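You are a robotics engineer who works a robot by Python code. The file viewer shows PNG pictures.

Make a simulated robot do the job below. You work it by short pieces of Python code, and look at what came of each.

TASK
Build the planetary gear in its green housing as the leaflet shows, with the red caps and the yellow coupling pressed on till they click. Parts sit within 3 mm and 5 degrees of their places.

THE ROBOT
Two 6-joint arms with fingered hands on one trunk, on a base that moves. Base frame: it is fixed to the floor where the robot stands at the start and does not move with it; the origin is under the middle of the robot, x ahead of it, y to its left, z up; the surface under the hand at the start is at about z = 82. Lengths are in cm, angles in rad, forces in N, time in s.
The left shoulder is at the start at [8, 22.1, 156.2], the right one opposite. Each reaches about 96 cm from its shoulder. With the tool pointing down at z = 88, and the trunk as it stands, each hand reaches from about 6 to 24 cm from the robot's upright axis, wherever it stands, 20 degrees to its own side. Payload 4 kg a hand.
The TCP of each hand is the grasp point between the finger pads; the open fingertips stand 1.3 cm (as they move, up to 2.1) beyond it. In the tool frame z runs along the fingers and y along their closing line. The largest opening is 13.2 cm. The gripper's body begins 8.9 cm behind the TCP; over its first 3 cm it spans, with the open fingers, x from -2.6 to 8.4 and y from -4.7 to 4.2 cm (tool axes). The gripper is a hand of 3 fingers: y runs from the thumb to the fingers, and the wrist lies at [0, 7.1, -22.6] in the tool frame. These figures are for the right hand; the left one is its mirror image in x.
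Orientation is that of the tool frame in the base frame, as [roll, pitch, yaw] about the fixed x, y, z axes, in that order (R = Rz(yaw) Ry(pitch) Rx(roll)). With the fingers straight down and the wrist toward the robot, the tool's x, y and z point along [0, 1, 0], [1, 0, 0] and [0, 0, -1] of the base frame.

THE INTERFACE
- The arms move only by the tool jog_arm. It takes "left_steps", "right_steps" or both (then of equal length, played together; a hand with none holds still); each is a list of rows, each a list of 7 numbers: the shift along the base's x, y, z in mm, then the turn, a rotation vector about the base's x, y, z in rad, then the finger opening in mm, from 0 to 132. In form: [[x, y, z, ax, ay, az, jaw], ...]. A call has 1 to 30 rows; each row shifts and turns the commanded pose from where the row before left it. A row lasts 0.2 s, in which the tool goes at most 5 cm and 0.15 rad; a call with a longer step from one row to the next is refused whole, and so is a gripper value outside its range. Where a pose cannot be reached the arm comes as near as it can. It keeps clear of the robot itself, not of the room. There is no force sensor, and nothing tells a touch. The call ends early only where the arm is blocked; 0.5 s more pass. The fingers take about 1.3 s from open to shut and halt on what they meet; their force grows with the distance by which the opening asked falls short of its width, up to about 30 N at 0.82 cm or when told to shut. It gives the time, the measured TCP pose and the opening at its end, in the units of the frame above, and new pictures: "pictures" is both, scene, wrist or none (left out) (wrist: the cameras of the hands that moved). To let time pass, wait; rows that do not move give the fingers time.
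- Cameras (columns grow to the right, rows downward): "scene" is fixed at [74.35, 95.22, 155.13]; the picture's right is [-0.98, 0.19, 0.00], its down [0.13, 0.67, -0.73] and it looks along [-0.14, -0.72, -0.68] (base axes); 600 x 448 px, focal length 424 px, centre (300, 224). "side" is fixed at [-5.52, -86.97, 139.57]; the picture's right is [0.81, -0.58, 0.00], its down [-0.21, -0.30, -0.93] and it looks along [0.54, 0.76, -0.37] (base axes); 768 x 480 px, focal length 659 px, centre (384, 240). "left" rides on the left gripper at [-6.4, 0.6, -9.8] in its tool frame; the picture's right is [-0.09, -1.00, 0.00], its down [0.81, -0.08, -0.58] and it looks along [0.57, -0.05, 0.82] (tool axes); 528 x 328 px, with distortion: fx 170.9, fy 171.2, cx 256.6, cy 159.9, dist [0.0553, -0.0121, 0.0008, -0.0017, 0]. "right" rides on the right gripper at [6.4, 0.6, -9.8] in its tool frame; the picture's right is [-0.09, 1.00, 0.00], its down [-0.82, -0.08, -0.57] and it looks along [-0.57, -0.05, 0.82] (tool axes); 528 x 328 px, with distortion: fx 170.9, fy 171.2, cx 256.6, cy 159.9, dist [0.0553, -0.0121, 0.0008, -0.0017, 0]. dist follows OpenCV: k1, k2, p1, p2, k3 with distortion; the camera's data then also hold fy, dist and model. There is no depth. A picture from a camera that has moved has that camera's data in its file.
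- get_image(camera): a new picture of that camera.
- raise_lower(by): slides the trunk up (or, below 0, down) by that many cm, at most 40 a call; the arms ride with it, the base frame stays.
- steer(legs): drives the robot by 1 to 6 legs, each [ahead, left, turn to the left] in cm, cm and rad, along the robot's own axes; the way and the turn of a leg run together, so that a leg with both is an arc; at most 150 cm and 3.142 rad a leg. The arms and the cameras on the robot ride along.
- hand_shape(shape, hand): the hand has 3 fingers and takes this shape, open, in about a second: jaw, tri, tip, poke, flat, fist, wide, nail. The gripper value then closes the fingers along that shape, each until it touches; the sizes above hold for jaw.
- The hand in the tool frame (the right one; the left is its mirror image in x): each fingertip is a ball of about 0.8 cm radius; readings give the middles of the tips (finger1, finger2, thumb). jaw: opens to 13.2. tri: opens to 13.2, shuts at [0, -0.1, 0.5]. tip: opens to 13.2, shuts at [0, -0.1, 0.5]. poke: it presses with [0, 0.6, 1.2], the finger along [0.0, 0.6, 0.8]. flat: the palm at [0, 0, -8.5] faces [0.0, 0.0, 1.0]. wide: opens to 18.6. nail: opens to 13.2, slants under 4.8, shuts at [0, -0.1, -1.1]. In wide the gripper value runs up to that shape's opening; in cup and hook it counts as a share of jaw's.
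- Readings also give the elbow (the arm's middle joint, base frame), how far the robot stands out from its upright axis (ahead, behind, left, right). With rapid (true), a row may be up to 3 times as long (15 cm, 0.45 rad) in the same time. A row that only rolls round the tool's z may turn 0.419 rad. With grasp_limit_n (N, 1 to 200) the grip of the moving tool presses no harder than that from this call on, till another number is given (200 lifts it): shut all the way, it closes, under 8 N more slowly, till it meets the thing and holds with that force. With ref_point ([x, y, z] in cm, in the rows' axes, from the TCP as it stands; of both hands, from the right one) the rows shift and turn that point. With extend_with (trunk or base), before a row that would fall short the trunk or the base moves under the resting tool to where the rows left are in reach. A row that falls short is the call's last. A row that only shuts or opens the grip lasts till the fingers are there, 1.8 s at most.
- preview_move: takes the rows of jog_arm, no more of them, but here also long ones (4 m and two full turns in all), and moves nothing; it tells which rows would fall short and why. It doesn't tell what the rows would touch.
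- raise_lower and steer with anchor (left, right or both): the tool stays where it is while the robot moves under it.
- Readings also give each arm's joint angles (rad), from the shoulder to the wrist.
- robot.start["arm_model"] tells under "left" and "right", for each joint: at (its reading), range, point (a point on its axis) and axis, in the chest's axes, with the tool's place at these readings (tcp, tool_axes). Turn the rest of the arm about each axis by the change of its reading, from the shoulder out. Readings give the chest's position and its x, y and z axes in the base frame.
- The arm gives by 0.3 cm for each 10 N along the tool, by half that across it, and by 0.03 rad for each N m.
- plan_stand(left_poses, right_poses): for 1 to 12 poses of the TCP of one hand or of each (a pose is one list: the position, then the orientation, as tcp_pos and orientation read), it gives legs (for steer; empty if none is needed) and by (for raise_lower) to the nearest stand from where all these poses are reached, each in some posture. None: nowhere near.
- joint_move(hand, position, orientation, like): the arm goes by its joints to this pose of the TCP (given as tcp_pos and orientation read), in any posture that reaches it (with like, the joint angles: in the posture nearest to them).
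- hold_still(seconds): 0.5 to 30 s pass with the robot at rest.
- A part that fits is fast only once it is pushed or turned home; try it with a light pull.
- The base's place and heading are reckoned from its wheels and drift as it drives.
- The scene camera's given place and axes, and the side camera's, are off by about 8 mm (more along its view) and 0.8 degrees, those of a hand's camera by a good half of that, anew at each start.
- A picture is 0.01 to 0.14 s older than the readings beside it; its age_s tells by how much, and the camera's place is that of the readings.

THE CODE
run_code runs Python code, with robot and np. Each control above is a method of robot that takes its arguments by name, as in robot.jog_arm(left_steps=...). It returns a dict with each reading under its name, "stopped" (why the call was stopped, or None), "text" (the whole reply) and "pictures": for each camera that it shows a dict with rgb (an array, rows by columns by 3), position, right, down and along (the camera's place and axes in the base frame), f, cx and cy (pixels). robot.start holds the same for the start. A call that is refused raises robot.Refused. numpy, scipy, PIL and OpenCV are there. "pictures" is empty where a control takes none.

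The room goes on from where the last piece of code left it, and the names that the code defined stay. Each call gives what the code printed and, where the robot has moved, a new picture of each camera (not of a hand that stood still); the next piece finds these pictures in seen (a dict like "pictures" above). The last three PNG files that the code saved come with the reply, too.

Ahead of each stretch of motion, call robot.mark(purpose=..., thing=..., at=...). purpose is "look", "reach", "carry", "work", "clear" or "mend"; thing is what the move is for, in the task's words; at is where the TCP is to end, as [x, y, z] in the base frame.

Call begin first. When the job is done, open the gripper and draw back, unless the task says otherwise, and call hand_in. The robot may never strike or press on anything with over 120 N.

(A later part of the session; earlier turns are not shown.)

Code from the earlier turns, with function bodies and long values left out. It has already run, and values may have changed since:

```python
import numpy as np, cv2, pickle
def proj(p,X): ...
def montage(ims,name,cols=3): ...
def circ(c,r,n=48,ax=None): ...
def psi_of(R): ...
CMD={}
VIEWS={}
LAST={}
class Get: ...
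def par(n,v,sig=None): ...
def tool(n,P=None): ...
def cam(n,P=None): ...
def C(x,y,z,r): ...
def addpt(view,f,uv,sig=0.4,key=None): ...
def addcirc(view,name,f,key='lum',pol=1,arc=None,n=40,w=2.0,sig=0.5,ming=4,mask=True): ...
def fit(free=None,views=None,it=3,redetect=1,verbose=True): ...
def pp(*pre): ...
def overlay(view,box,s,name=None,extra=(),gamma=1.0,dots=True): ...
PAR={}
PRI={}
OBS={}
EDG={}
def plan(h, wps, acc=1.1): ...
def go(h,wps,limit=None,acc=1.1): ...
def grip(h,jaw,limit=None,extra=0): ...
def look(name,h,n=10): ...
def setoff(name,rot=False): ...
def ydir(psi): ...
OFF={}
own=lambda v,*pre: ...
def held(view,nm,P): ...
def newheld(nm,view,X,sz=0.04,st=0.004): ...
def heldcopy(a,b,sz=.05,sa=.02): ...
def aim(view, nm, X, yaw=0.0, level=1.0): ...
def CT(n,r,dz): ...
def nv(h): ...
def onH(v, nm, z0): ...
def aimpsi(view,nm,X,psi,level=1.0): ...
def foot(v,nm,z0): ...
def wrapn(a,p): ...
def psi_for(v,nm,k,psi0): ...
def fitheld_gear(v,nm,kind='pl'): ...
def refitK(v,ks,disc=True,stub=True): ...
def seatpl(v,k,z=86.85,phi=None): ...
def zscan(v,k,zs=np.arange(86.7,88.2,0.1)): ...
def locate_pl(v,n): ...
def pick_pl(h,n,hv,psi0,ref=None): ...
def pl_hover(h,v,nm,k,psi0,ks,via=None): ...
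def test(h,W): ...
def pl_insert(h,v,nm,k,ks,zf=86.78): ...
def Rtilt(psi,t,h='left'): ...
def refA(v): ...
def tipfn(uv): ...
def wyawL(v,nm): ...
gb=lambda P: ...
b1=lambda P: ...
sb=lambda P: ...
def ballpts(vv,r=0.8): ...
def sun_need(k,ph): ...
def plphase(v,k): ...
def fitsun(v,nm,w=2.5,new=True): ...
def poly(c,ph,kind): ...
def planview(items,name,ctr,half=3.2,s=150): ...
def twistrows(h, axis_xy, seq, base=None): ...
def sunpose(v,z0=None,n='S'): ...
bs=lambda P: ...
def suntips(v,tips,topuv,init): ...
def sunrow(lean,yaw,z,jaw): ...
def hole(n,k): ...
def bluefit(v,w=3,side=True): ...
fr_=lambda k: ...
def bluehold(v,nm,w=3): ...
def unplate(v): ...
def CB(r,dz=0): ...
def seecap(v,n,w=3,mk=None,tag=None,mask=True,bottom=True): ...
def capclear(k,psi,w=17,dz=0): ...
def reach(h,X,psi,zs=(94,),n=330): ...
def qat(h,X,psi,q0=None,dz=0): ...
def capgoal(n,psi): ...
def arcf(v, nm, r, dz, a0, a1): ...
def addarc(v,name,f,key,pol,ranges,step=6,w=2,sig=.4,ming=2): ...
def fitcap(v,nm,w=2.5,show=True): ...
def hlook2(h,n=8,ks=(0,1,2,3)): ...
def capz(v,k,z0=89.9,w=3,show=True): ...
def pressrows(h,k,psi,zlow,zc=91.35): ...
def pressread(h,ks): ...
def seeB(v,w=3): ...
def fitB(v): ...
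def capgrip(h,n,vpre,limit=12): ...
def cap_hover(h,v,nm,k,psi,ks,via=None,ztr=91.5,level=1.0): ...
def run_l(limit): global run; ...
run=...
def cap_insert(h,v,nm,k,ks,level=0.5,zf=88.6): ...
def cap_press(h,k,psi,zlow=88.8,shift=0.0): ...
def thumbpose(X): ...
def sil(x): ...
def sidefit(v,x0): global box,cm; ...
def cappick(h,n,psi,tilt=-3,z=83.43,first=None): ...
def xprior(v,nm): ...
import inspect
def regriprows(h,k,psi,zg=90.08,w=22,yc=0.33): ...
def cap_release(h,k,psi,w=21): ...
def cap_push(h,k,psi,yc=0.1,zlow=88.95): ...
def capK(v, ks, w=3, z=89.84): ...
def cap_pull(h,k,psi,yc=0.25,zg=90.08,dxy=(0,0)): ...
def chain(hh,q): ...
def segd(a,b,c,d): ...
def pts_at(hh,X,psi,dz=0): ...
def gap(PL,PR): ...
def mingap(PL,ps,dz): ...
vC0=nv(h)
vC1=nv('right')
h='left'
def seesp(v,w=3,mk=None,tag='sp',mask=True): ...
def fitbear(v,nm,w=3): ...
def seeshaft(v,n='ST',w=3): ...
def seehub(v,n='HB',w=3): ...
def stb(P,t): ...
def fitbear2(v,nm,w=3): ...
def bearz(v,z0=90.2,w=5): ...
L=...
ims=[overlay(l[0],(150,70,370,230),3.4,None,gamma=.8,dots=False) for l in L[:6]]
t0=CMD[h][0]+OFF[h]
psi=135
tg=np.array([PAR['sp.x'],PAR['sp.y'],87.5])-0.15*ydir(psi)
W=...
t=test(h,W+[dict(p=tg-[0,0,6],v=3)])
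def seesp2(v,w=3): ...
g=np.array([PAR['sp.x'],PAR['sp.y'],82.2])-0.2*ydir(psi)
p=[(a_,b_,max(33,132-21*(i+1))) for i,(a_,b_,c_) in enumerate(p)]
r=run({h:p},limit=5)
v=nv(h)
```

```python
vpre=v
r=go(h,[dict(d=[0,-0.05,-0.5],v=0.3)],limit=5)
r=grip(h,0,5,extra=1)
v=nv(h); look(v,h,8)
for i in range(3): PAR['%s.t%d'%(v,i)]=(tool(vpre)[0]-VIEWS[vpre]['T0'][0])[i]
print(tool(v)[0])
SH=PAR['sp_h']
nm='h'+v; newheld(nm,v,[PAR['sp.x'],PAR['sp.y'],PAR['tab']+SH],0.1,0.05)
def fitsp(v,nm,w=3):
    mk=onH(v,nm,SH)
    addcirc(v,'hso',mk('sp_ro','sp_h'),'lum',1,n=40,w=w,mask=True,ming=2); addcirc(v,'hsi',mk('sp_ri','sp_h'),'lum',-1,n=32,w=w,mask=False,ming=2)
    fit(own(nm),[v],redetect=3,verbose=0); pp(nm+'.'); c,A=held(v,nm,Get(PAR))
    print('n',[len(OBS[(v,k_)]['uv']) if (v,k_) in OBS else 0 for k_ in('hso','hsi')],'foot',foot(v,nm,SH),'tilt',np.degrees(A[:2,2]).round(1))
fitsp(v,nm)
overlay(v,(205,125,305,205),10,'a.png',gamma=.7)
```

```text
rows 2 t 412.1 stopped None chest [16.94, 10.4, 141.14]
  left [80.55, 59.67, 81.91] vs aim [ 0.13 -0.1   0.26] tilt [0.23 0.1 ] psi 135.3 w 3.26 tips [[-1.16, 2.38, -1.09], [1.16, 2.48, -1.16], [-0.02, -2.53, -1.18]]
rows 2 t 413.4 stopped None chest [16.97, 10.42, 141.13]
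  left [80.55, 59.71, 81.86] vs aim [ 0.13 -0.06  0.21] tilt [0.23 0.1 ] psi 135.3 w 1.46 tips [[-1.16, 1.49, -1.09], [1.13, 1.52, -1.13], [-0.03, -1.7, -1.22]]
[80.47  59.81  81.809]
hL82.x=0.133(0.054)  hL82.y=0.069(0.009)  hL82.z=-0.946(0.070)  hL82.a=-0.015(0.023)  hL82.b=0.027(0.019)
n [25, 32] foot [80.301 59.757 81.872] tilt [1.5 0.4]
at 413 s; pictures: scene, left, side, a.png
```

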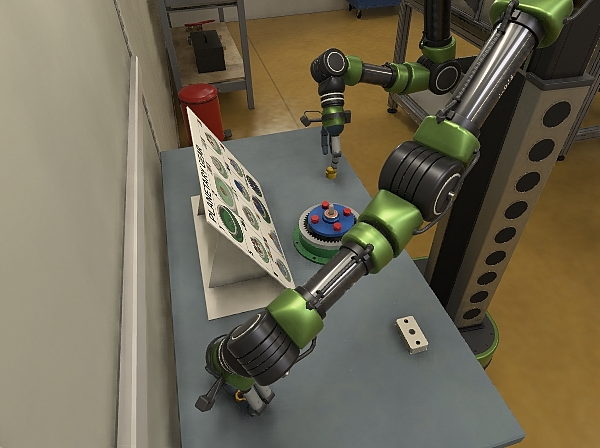

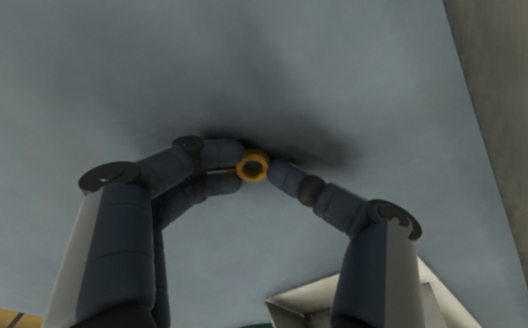

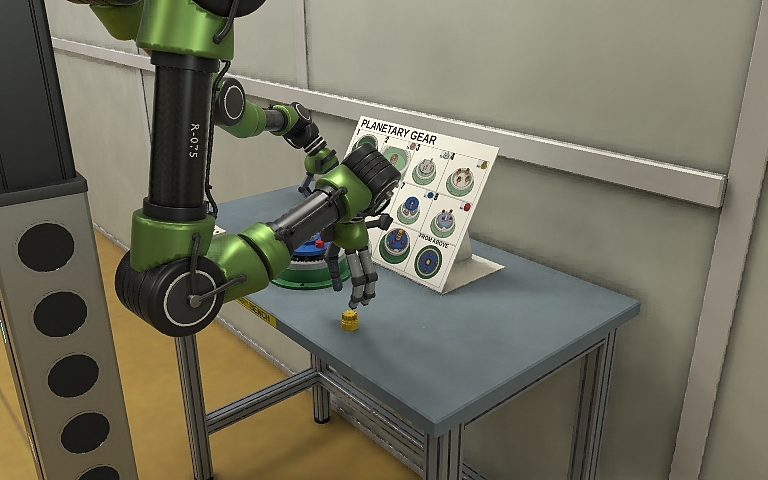

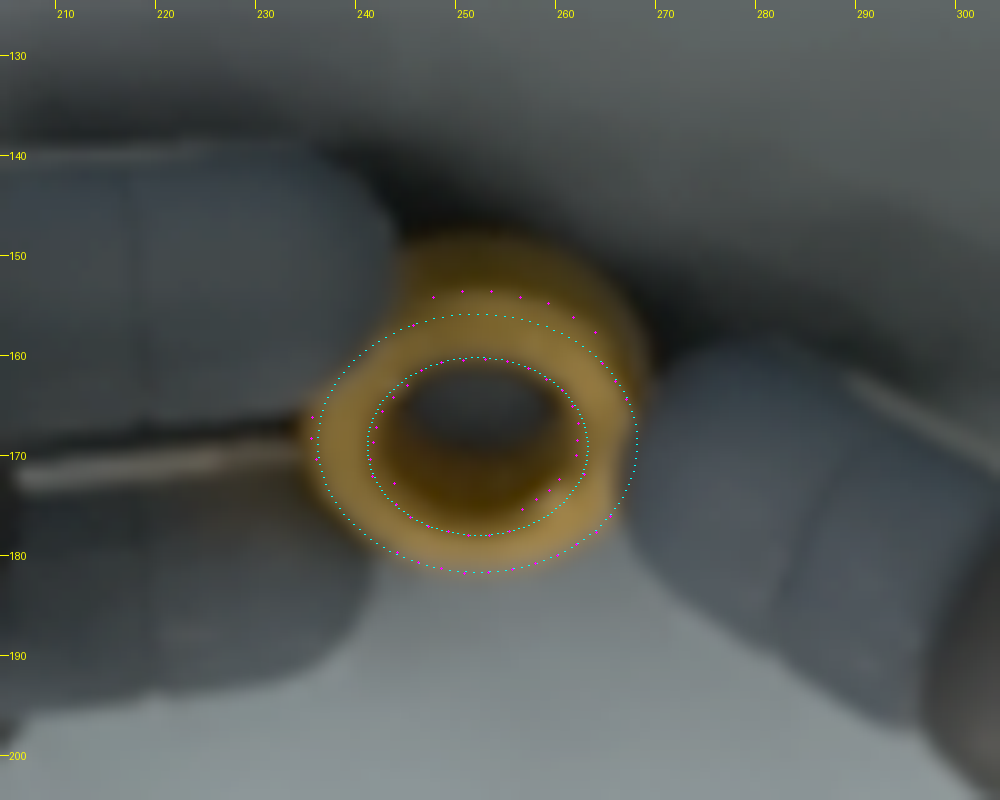

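```python
robot.mark(purpose='carry',thing='spacer ring',at=[55.6,24.0,90.2])
P_,R_,j_=CMD[h]
r=run({h:[(P_+[0,0,0.8*(i+1)],R_,0) for i in range(2)]},limit=5)
nm0=nm; v=nv(h); look(v,h,8); nm='h'+v; heldcopy(nm0,nm,0.3,0.1); 
overlay(v,(205,115,305,205),10,'a.png',gamma=.7)
```

```text
rows 2 t 415.1 stopped None chest [16.98, 10.45, 141.14]
  left [80.7, 59.62, 83.32] vs aim [ 0.28 -0.15  0.07] tilt [0.14 0.19] psi 135.3 w 1.46 tips [[-1.16, 1.49, -1.09], [1.13, 1.52, -1.13], [0.02, -1.66, -1.24]]
at 415 s; pictures: scene, left, side, a.png
```

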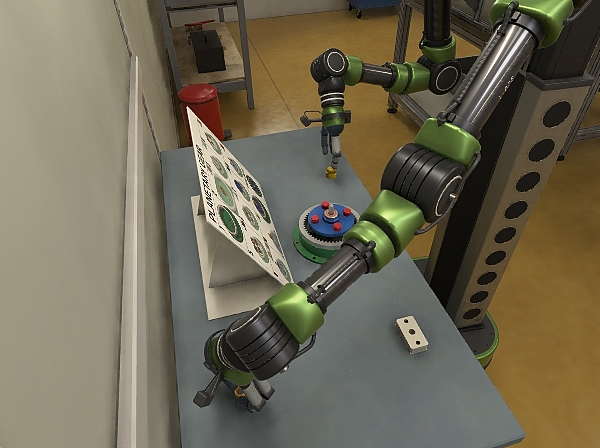

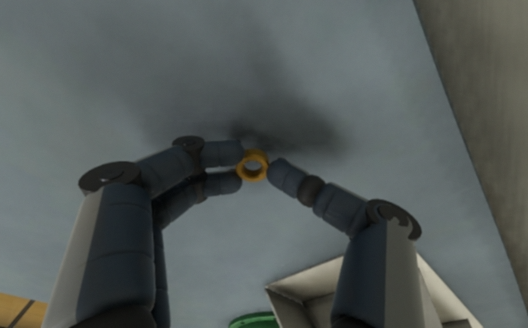

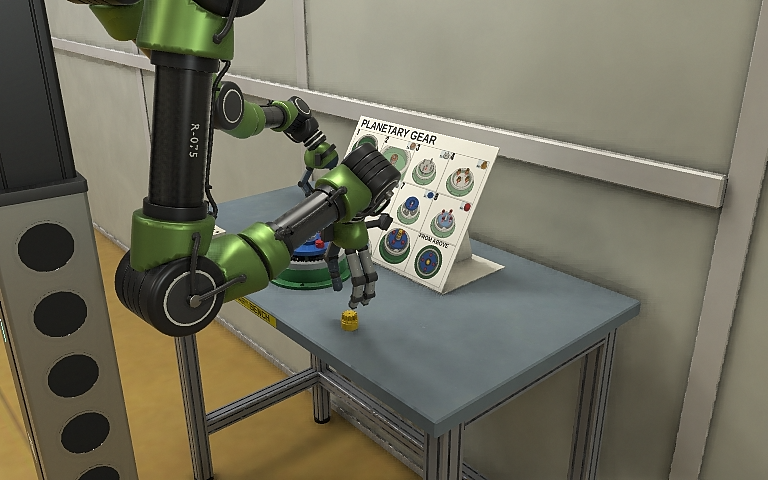

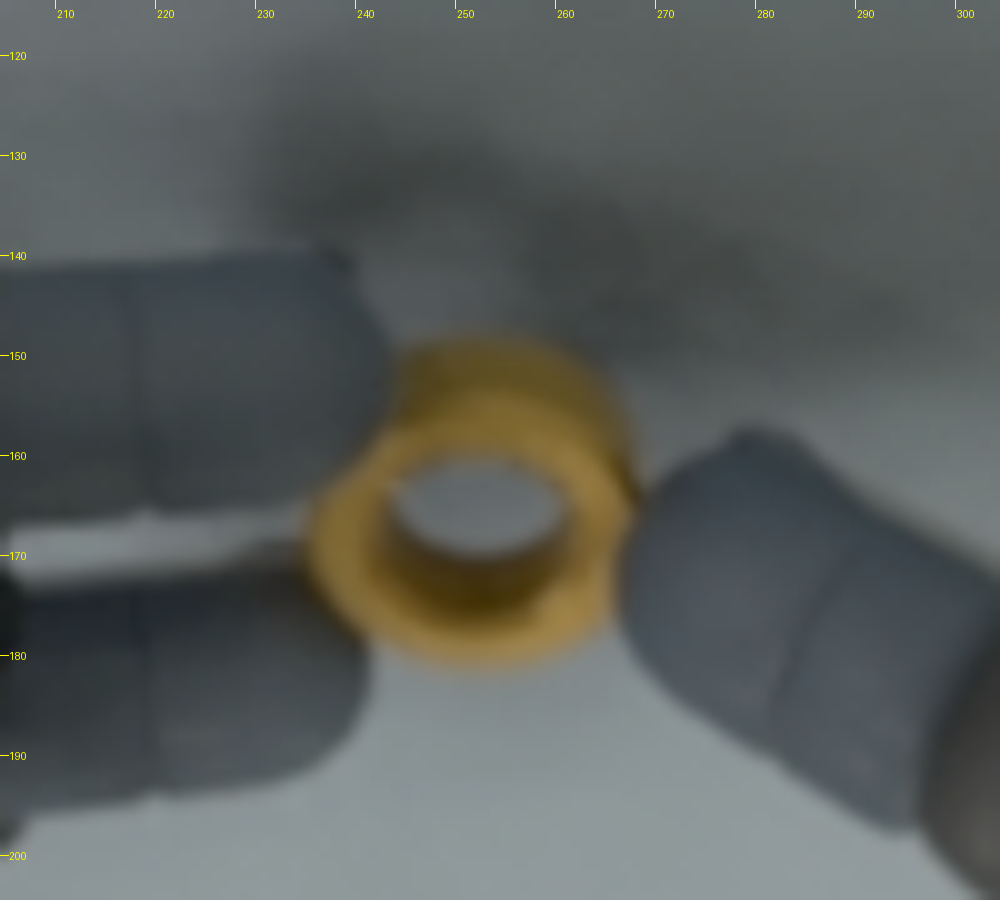

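```python
heldcopy(nm0,nm,0.08,0.05); PRI[nm+'.x']=(0.03,0.04); PRI[nm+'.z']=(-1.03,0.08); fitsp(v,nm)
par('ST.x',55.6,0.2); par('ST.y',23.97,0.2); par('ST.z',92.46,0.01); seeshaft('L79',w=2.5); fit(own('ST'),['L79'],redetect=3,verbose=0); pp('ST.')
S=np.array([55.60,23.98]); OFF[h]=np.array([0.22,0.2,0.1])
for i in range(3): PAR['%s.t%d'%(v,i)]=(CMD[h][0]+OFF[h]-VIEWS[v]['T0'][0])[i]
c,A=held(v,nm,Get(PAR)); p0=psi_of(tool(v)[1]); psi=138
W=[dict(aimpsi(v,nm,[c[0]-1,c[1]-0.3,86.5],p0,0),v=1.5,r=2,r2=5),dict(aimpsi(v,nm,[63.5,52,92],p0+1,0),v=3.6,r=9),dict(aimpsi(v,nm,[57.5,36,96.5],psi,0),v=3.6,r=6),dict(aimpsi(v,nm,[S[0],S[1],95.3+SH],psi,0),v=3.0)]
t=test(h,W); print(t); assert t.startswith('every')
robot.mark(purpose='carry',thing='spacer ring',at=[55.7,23.9,90.1])
r=go(h,W,limit=5,acc=0.8)
nm0=nm; v=hlook2(h,10); nm='h'+v; heldcopy(nm0,nm,0.08,0.05); PRI[nm+'.x']=(PAR[nm0+'.x'],0.04); fitsp(v,nm)
ex=[circ(np.array([S[0],S[1],z]),r_,30) for z,r_ in((92.46,.46),(90.07,.6))]
overlay(v,(205,100,305,200),10,'a.png',ex,gamma=.8)
```

```text
hL83.x=0.031(0.031)  hL83.y=0.089(0.010)  hL83.z=-1.004(0.042)  hL83.a=-0.011(0.031)  hL83.b=0.096(0.023)
n [15, 27] foot [80.447 59.639 83.396] tilt [4.1 3.3]
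ST.x=55.602(0.012)  ST.y=23.960(0.013)  ST.z=92.459(0.010)
every row is in reach
rows 22 t 420.7 stopped None chest [16.86, 10.23, 141.09]
  left [55.85, 23.76, 95.25] vs aim [ 0.16 -0.19  0.07] tilt [0.1  0.06] psi 137.6 w 1.45 tips [[-1.16, 1.49, -1.09], [1.13, 1.52, -1.13], [0.02, -1.66, -1.24]]
L84 tool [55.752 23.881 95.204] psi 137.64 tilt [0.06 0.04] OFF [0.283 0.135 0.125] rot off [ 0.04 -0.06 -0.13]
hL84.x=0.033(0.032)  hL84.y=0.070(0.015)  hL84.z=-0.941(0.043)  hL84.a=-0.109(0.039)  hL84.b=0.107(0.026)
n [15, 23] foot [55.543 23.898 95.272] tilt [8.7 0.3]
at 421 s; pictures: scene, left, side, a.png
```

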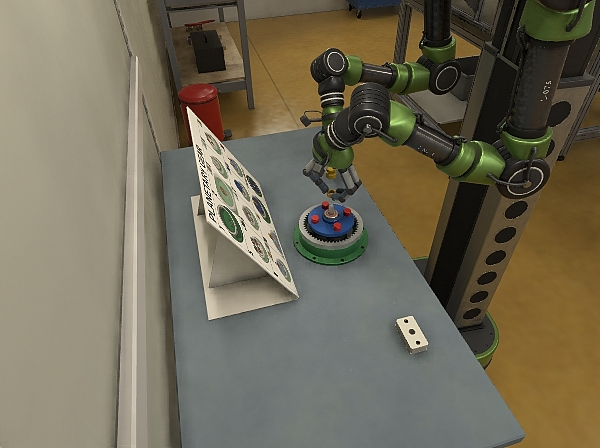

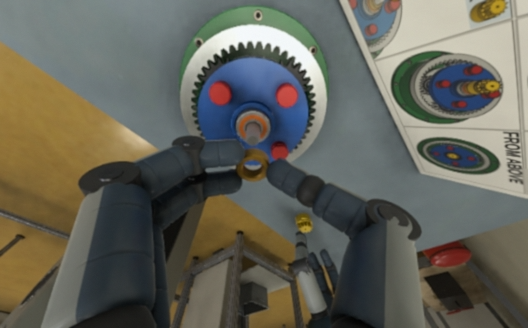

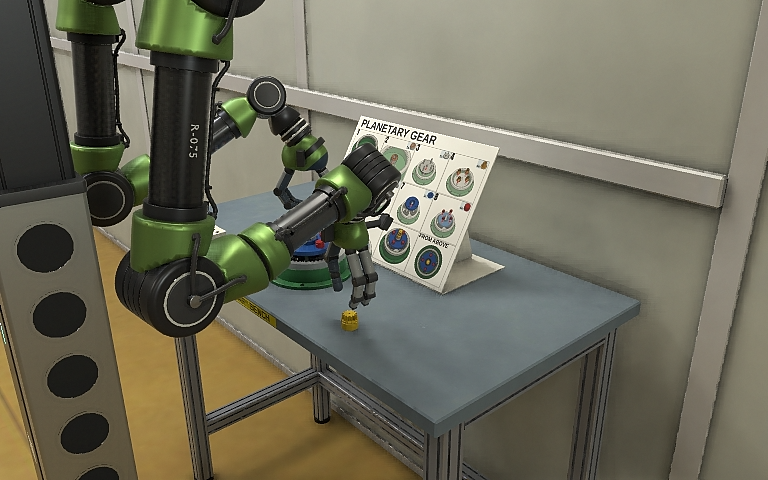

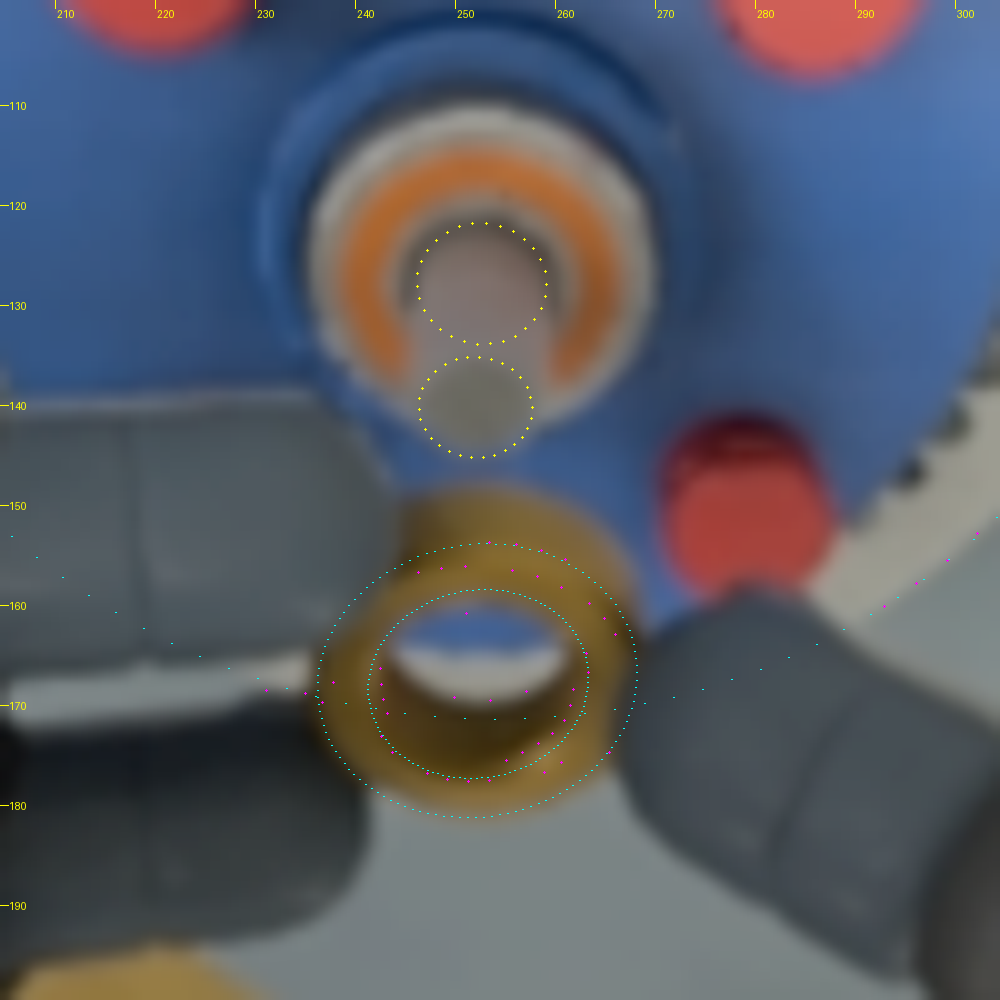

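```python
def setheld(nm,vals):
    for k_,x_ in zip('xyzab',vals): par(nm+'.'+k_,x_,0.05)
SPH=(0.05,0.08,-1.05,0.0,0.015); setheld(nm,SPH)
w=aim(v,nm,[S[0],S[1]-0.04,92.95+SH],0,0.0)
r=go(h,[dict(p=w['p']+[0,0,0.6],R=w['R'],v=1.0),dict(w,v=0.5)],limit=5)
v=hlook2(h,10); nm='h'+v; setheld(nm,SPH)
print('foot - tip',foot(v,nm,SH)-[S[0],S[1],92.46])
mk=onH(v,nm,SH); tt=np.linspace(0,6.28,40)
ex=[circ(np.array([S[0],S[1],z]),r_,30) for z,r_ in((92.46,.46),(90.07,.6))]+[mk(a_,b_)(Get(PAR),tt) for a_,b_ in(('sp_ro','sp_h'),('sp_ro','zero'),('sp_ri','zero'))]
overlay(v,(215,115,295,195),12,'a.png',ex,gamma=.8,dots=False)
```

```text
rows 4 t 421.8 stopped None chest [16.85, 10.23, 141.09]
  left [55.71, 23.87, 92.78] vs aim [ 0.02 -0.05 -0.  ] tilt [0.1  0.06] psi 137.6 w 1.45 tips [[-1.16, 1.49, -1.09], [1.13, 1.52, -1.13], [0.02, -1.66, -1.24]]
L85 tool [55.6   24.066 92.813] psi 137.66 tilt [0.03 0.13] OFF [0.189 0.277 0.154] rot off [ 0.13 -0.03 -0.11]
foot - tip [-0.102  0.093  0.519]
at 422 s; pictures: scene, left, side, a.png
```

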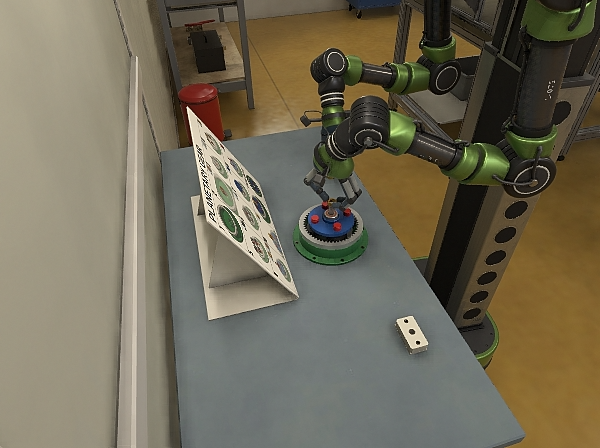

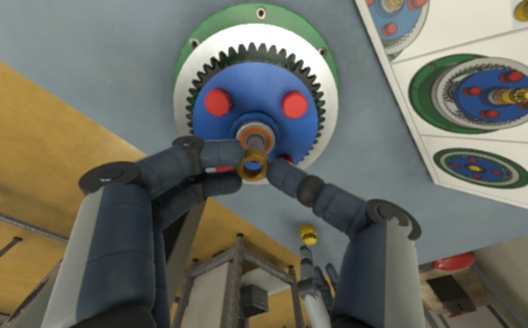

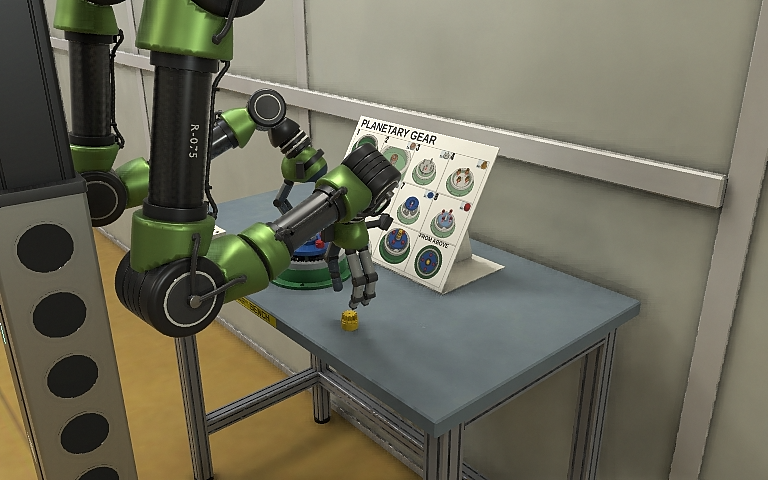

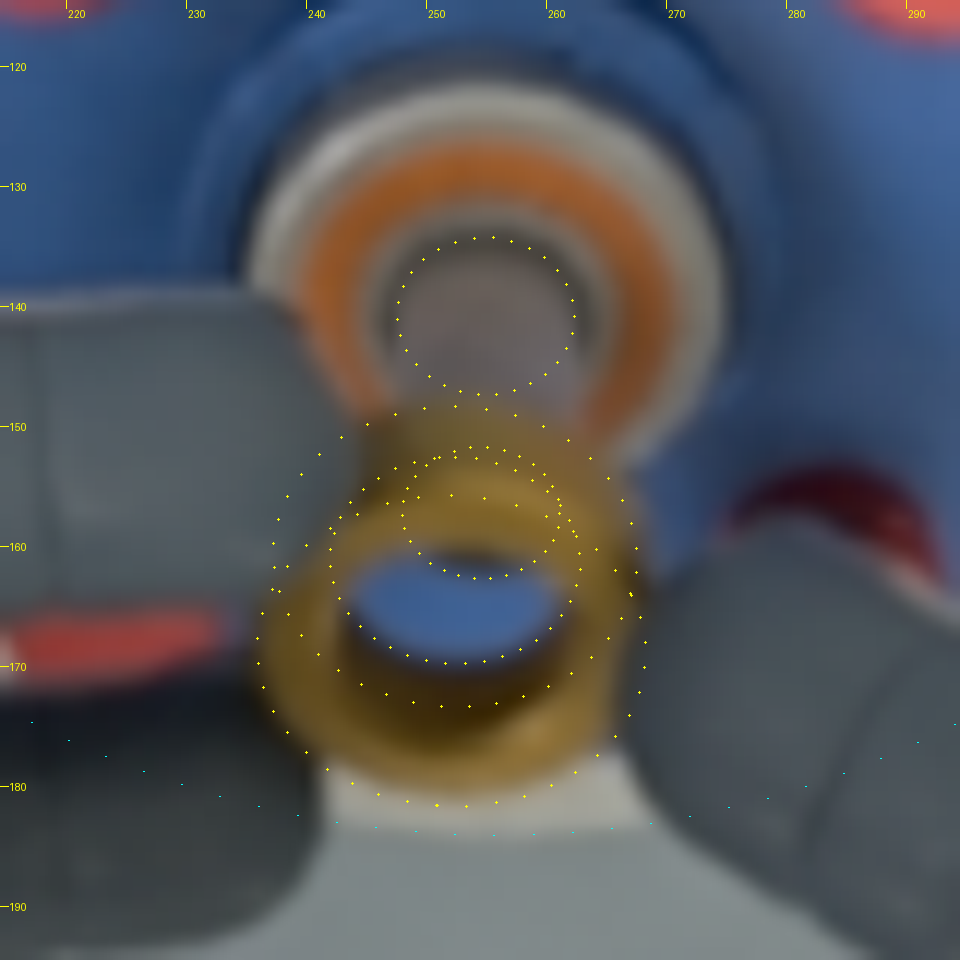

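```python
W=[dict(aim(v,nm,[S[0],S[1]-0.01,92.65+SH],0,0),v=0.22),dict(aim(v,nm,[S[0],S[1]-0.01,91.6+SH],0,0),v=0.3)]
r=go(h,W,limit=5)
o=OFF[h].copy(); v=hlook2(h,10); print('give',OFF[h]-o); nm='h'+v; setheld(nm,SPH)
print('foot - tip',foot(v,nm,SH)-[S[0],S[1],92.46])
mk=onH(v,nm,SH)
ex=[circ(np.array([S[0],S[1],z]),r_,30) for z,r_ in((92.46,.46),(90.07,.6))]+[mk(a_,b_)(Get(PAR),tt) for a_,b_ in(('sp_ro','sp_h'),('sp_ro','zero'))]
overlay(v,(215,115,295,195),12,'a.png',ex,gamma=.8,dots=False)
```

```text
rows 6 t 423.5 stopped None chest [16.84, 10.24, 141.09]
  left [55.95, 23.81, 91.36] vs aim [ 0.26 -0.15 -0.07] tilt [ 0.03 -0.02] psi 137.6 w 1.38 tips [[-1.23, 1.43, -1.14], [1.13, 1.52, -1.13], [0.0, -1.72, -1.1]]
L86 tool [55.763 23.916 91.356] psi 137.72 tilt [-0.    0.03] OFF [0.258 0.238 0.076] rot off [ 0.03  0.   -0.05]
give [ 0.069 -0.039 -0.078]
foot - tip [ 0.061 -0.057 -0.938]
at 423 s; pictures: scene, left, side, a.png
```

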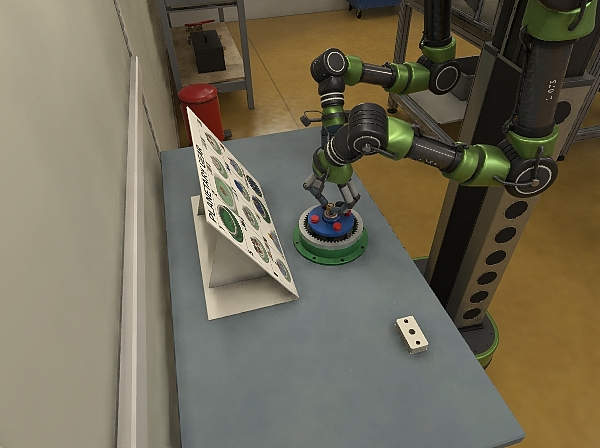

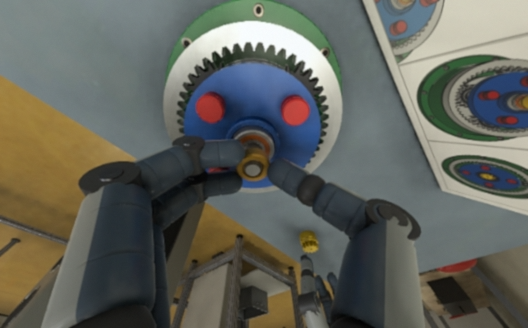

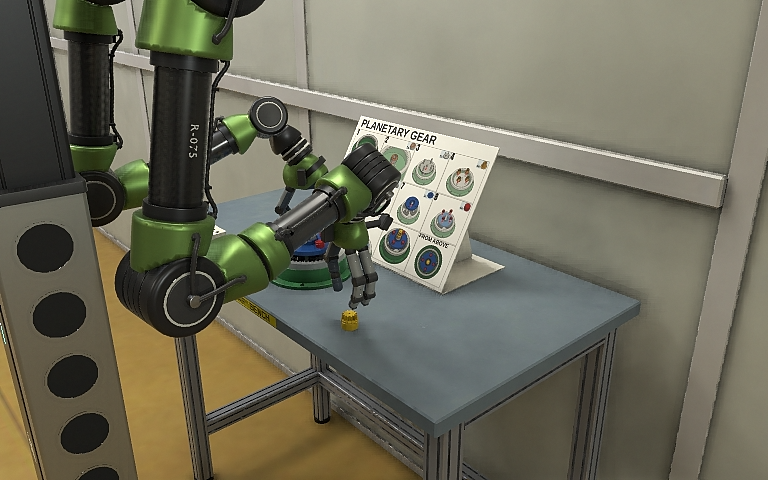

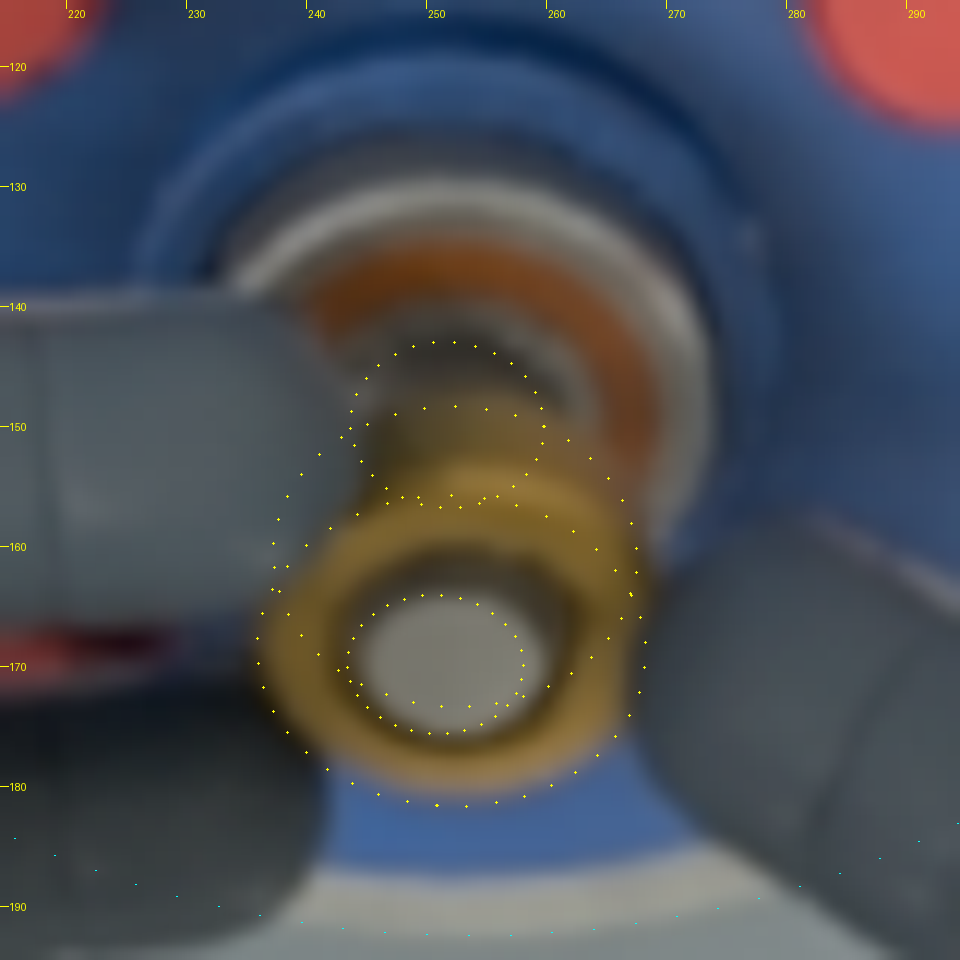

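```python
r=go(h,[dict(aim(v,nm,[S[0]+0.01,S[1]-0.01,90.17+SH],0,0),v=0.4)],limit=5)
robot.mark(purpose='clear',thing='spacer ring',at=[55.7,23.95,90.0])
r=grip(h,32,12)
o=OFF[h].copy(); v=hlook2(h,10); print('give',OFF[h]-o)
par('SP.x',55.6,0.04); par('SP.y',23.98,0.04); par('SP.z',90.92,0.4)
addcirc(v,'SPo',C('SP.x','SP.y','SP.z','sp_ro'),'lum',1,n=32,w=3,ming=2,arc=(0,140)); addcirc(v,'SPi',C('SP.x','SP.y','SP.z','sp_ri'),'lum',-1,n=32,w=3,ming=2,arc=(0,100))
fit(own('SP'),[v],redetect=3,verbose=0); pp('SP.')
ex=[circ(np.array([S[0],S[1],z]),r_,30) for z,r_ in((92.46,.46),(90.07,1.05),(90.07,1.29),(90.07+SH,1.02))]
overlay(v,(215,120,295,200),12,'a.png',ex,gamma=.8,dots=False)
```

```text
rows 4 t 424.6 stopped None chest [16.85, 10.23, 141.09]
  left [55.66, 23.85, 90.03] vs aim [-0.04 -0.1   0.03] tilt [0.1  0.06] psi 137.6 w 1.39 tips [[-1.17, 1.55, -1.1], [1.13, 1.52, -1.13], [-0.04, -1.62, -1.23]]
rows 1 t 425.8 stopped None chest [16.85, 10.23, 141.09]
  left [55.64, 23.86, 90.02] vs aim [-0.06 -0.09  0.02] tilt [0.1  0.06] psi 137.6 w 3.09 tips [[-1.27, 2.39, -1.09], [1.21, 2.42, -0.95], [0.08, -2.54, -1.24]]
L87 tool [55.65  23.932 90.05 ] psi 137.70 tilt [0.06 0.08] OFF [0.205 0.216 0.123] rot off [ 0.08 -0.06 -0.07]
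give [-0.053 -0.022  0.047]
SP.x=55.590(0.023)  SP.y=23.995(0.027)  SP.z=90.795(0.058)
at 426 s; pictures: scene, left, side, a.png
```

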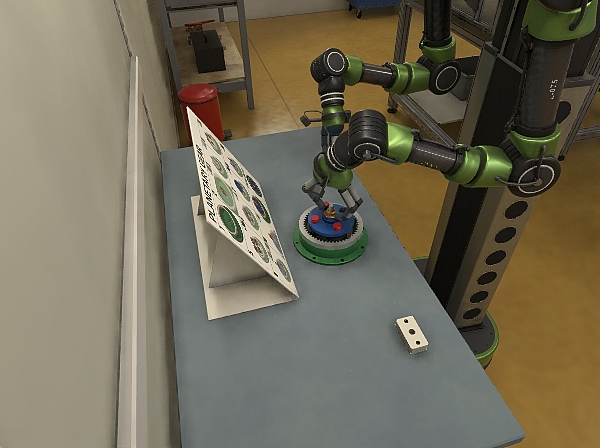

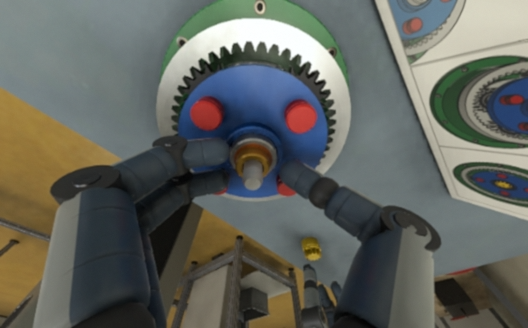

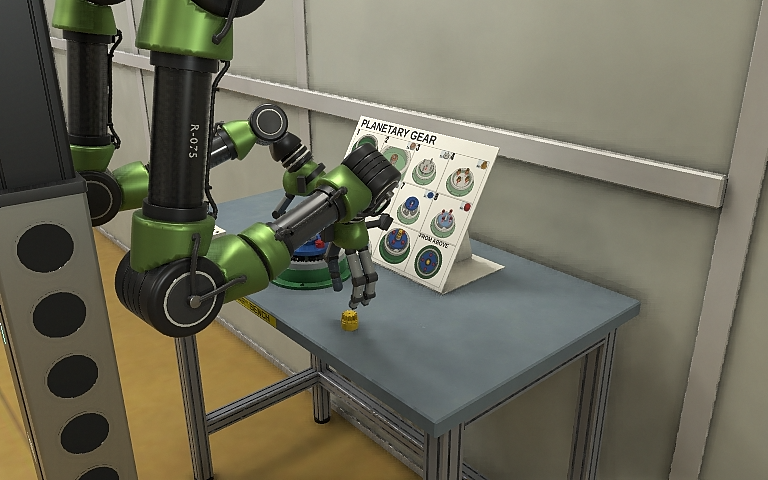

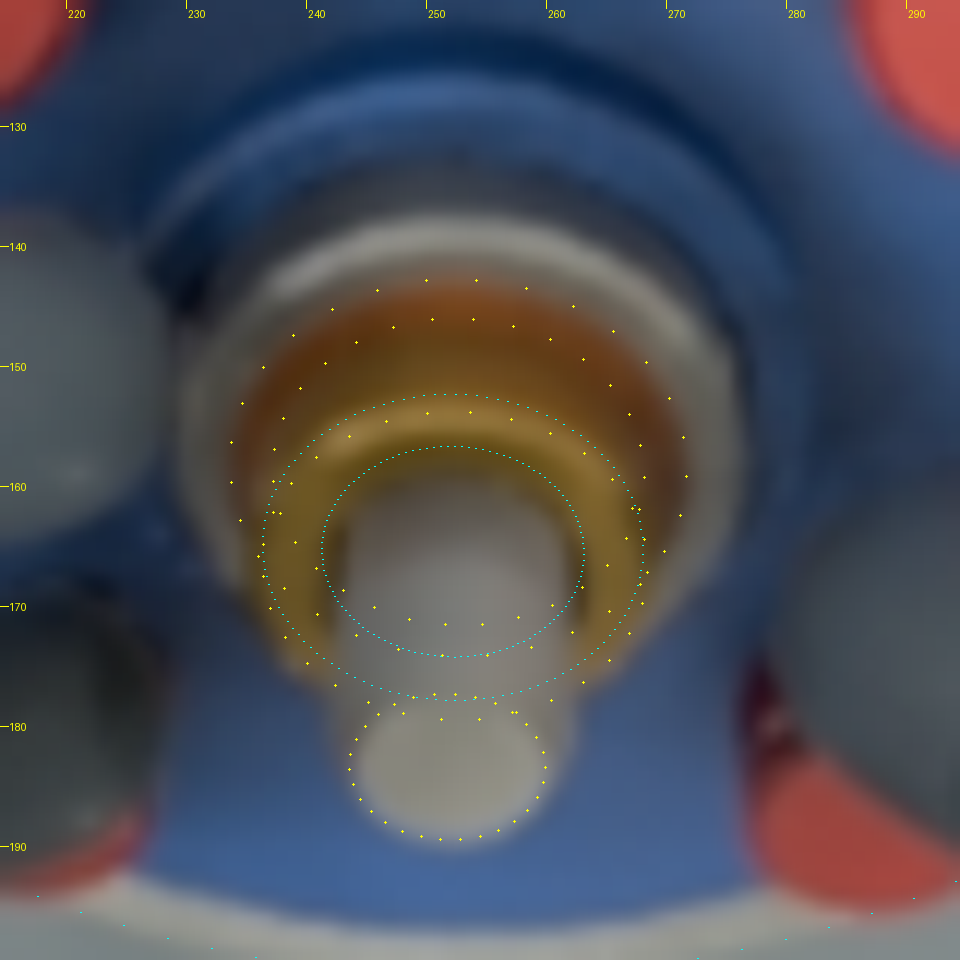

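```python
montage([overlay(vC1,(232,92,292,152),12,None,gamma=.9,dots=False),overlay('R110',(468,80,528,140),12,None,gamma=.9,dots=False),overlay('R88',(210,240,270,300),12,None,gamma=.9,dots=False),overlay('L75',(320,0,470,150),4.8,None,gamma=.9,dots=False)],'a.png',2)
t0=CMD['left'][0]+OFF['left']
for X in ([50,50,96],[55,55,96],[58,58,96],[50,60,96]):
    print(X,np.round(qat('left',X,138)[0],2),pts_at('left',X,138)[0][[3,5]].round(0).tolist())
```

```text
[50, 50, 96] [ 0.84 -0.12  0.    2.25  0.78 -1.99  1.96] [[24.0, 32.0, 103.0], [45.0, 55.0, 118.0]]
[55, 55, 96] [ 0.83  0.07  0.    2.05  0.77 -1.98  1.95] [[29.0, 37.0, 104.0], [50.0, 60.0, 118.0]]
[58, 58, 96] [ 0.82  0.17  0.    1.92  0.76 -1.95  1.93] [[31.0, 40.0, 105.0], [53.0, 63.0, 118.0]]
[50, 60, 96] [ 1.01  0.09  0.    2.02  0.81 -2.01  1.82] [[28.0, 38.0, 104.0], [45.0, 65.0, 118.0]]
at 426 s; pictures: a.png
```

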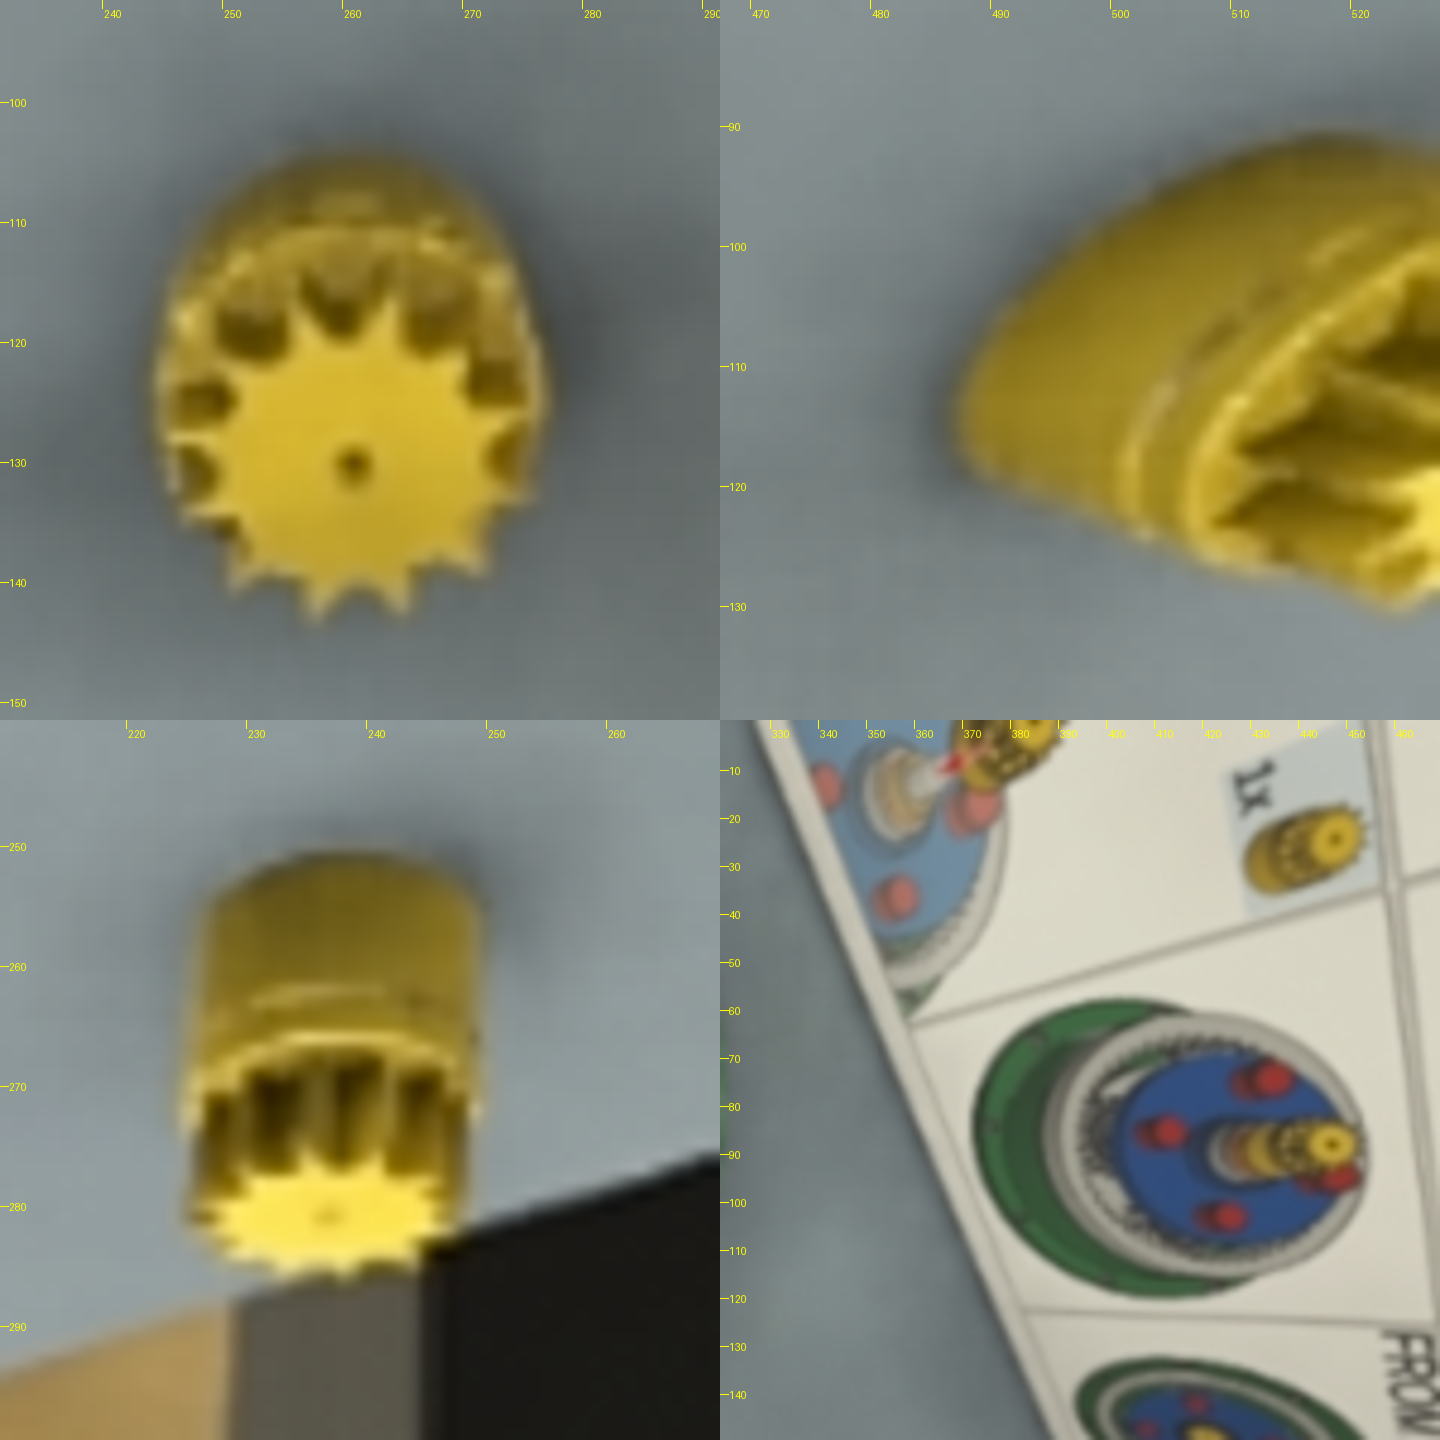

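```python
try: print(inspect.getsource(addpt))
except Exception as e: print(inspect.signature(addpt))
def darkspot(v,uv,r=3):
    im=VIEWS[v]['rgb'].astype(float) if 'rgb' in VIEWS[v] else None
    return im
print(VIEWS[vC1].keys())
k0=[q for q in OBS if 'uv' in OBS[q] and len(OBS[q]['uv'])==1][:3]; print(k0, [ {a:(b if not callable(b) else 'f') for a,b in OBS[q].items()} for q in k0])
import re
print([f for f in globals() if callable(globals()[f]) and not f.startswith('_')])
```

```text
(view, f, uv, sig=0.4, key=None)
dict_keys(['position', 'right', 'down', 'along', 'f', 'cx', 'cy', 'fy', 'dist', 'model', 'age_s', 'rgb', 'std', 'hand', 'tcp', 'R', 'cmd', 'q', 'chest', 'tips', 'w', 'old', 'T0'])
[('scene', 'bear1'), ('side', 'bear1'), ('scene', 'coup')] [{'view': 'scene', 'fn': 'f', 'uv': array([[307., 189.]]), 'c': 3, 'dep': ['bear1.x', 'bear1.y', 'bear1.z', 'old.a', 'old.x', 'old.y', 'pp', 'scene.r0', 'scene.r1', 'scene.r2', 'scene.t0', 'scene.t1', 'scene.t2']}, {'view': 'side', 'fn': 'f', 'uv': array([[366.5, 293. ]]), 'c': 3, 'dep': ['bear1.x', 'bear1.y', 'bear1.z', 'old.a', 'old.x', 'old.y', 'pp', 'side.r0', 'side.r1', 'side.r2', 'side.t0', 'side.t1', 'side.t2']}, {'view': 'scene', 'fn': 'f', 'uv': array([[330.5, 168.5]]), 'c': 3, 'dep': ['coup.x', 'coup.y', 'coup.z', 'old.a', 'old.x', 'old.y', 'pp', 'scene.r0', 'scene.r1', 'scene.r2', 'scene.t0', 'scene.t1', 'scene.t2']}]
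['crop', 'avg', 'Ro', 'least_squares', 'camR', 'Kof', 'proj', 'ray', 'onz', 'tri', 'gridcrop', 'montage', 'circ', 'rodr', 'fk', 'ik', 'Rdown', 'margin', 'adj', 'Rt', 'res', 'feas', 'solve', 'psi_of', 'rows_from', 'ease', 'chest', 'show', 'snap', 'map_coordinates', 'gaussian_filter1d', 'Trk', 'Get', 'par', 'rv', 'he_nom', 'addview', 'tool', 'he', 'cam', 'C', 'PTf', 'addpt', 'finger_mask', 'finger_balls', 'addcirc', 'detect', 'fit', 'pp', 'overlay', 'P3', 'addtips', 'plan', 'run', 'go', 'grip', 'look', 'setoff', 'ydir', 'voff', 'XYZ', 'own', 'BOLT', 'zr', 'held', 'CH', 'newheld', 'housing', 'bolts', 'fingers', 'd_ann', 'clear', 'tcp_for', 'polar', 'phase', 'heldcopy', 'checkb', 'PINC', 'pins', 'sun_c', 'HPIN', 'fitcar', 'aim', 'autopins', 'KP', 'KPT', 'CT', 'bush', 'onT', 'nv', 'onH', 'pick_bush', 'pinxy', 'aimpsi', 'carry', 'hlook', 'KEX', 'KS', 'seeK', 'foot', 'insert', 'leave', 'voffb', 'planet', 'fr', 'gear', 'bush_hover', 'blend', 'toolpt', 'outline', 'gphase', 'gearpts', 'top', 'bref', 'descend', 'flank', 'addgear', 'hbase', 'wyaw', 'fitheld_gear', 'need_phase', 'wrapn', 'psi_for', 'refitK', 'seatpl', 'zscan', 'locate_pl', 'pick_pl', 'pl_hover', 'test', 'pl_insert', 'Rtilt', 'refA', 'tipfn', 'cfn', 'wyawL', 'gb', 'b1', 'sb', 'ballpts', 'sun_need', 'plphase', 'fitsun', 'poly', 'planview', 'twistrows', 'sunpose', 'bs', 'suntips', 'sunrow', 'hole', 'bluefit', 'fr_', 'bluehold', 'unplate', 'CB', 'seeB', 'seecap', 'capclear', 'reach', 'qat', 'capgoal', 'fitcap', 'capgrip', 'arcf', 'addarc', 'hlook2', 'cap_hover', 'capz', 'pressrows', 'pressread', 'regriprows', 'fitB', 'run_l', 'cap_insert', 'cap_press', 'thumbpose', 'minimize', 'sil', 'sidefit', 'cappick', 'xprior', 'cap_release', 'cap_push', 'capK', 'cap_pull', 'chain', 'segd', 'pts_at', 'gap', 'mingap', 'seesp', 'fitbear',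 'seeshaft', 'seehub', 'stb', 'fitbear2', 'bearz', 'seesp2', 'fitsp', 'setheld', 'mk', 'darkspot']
at 426 s; pictures: none, as the robot has not moved
```

```python
def dot(v,uv,r=3):
    im=np.asarray(VIEWS[v]['rgb'],float); L_=im[...,0]+im[...,1]
    u0,v0=int(round(uv[0])),int(round(uv[1]))
    for _ in range(2):
        P_=L_[v0-r:v0+r+1,u0-r:u0+r+1]; b=np.median(np.r_[P_[0],P_[-1],P_[:,0],P_[:,-1]]); w_=np.clip(b-P_,0,None); w_=np.clip(w_-0.3*w_.max(),0,None)
        yy,xx=np.mgrid[-r:r+1,-r:r+1]; c=np.array([u0+(w_*xx).sum()/w_.sum(),v0+(w_*yy).sum()/w_.sum()]); u0,v0=int(round(c[0])),int(round(c[1]))
    return c
par('co.x',49.25,0.5); par('co.y',-0.87,0.5); par('co_h',2.9,0.5); par('co_r',1.55,0.3); par('co_hb',1.8,0.4); par('co_rs',1.55,0.3)
top_=lambda P:np.array([[P['co.x'],P['co.y'],P['tab']+P['co_h']]])
print(proj(cam(vC0,Get(PAR)),top_(Get(PAR))) if False else '')
overlay(vC0,(232,82,292,142),12,'a.png',[circ(top_(Get(PAR))[0],0.2,12)],gamma=.9,dots=False)
print(dot(vC1,(261,130)),dot('R88',(236.7,280.6),2))
print(OBS[('scene','coup')]['fn'](Get(PAR)))
```

```text
[261.043 130.393] [236.901 280.878]
[ 0.334 -0.1  ]
at 426 s; pictures: a.png
```

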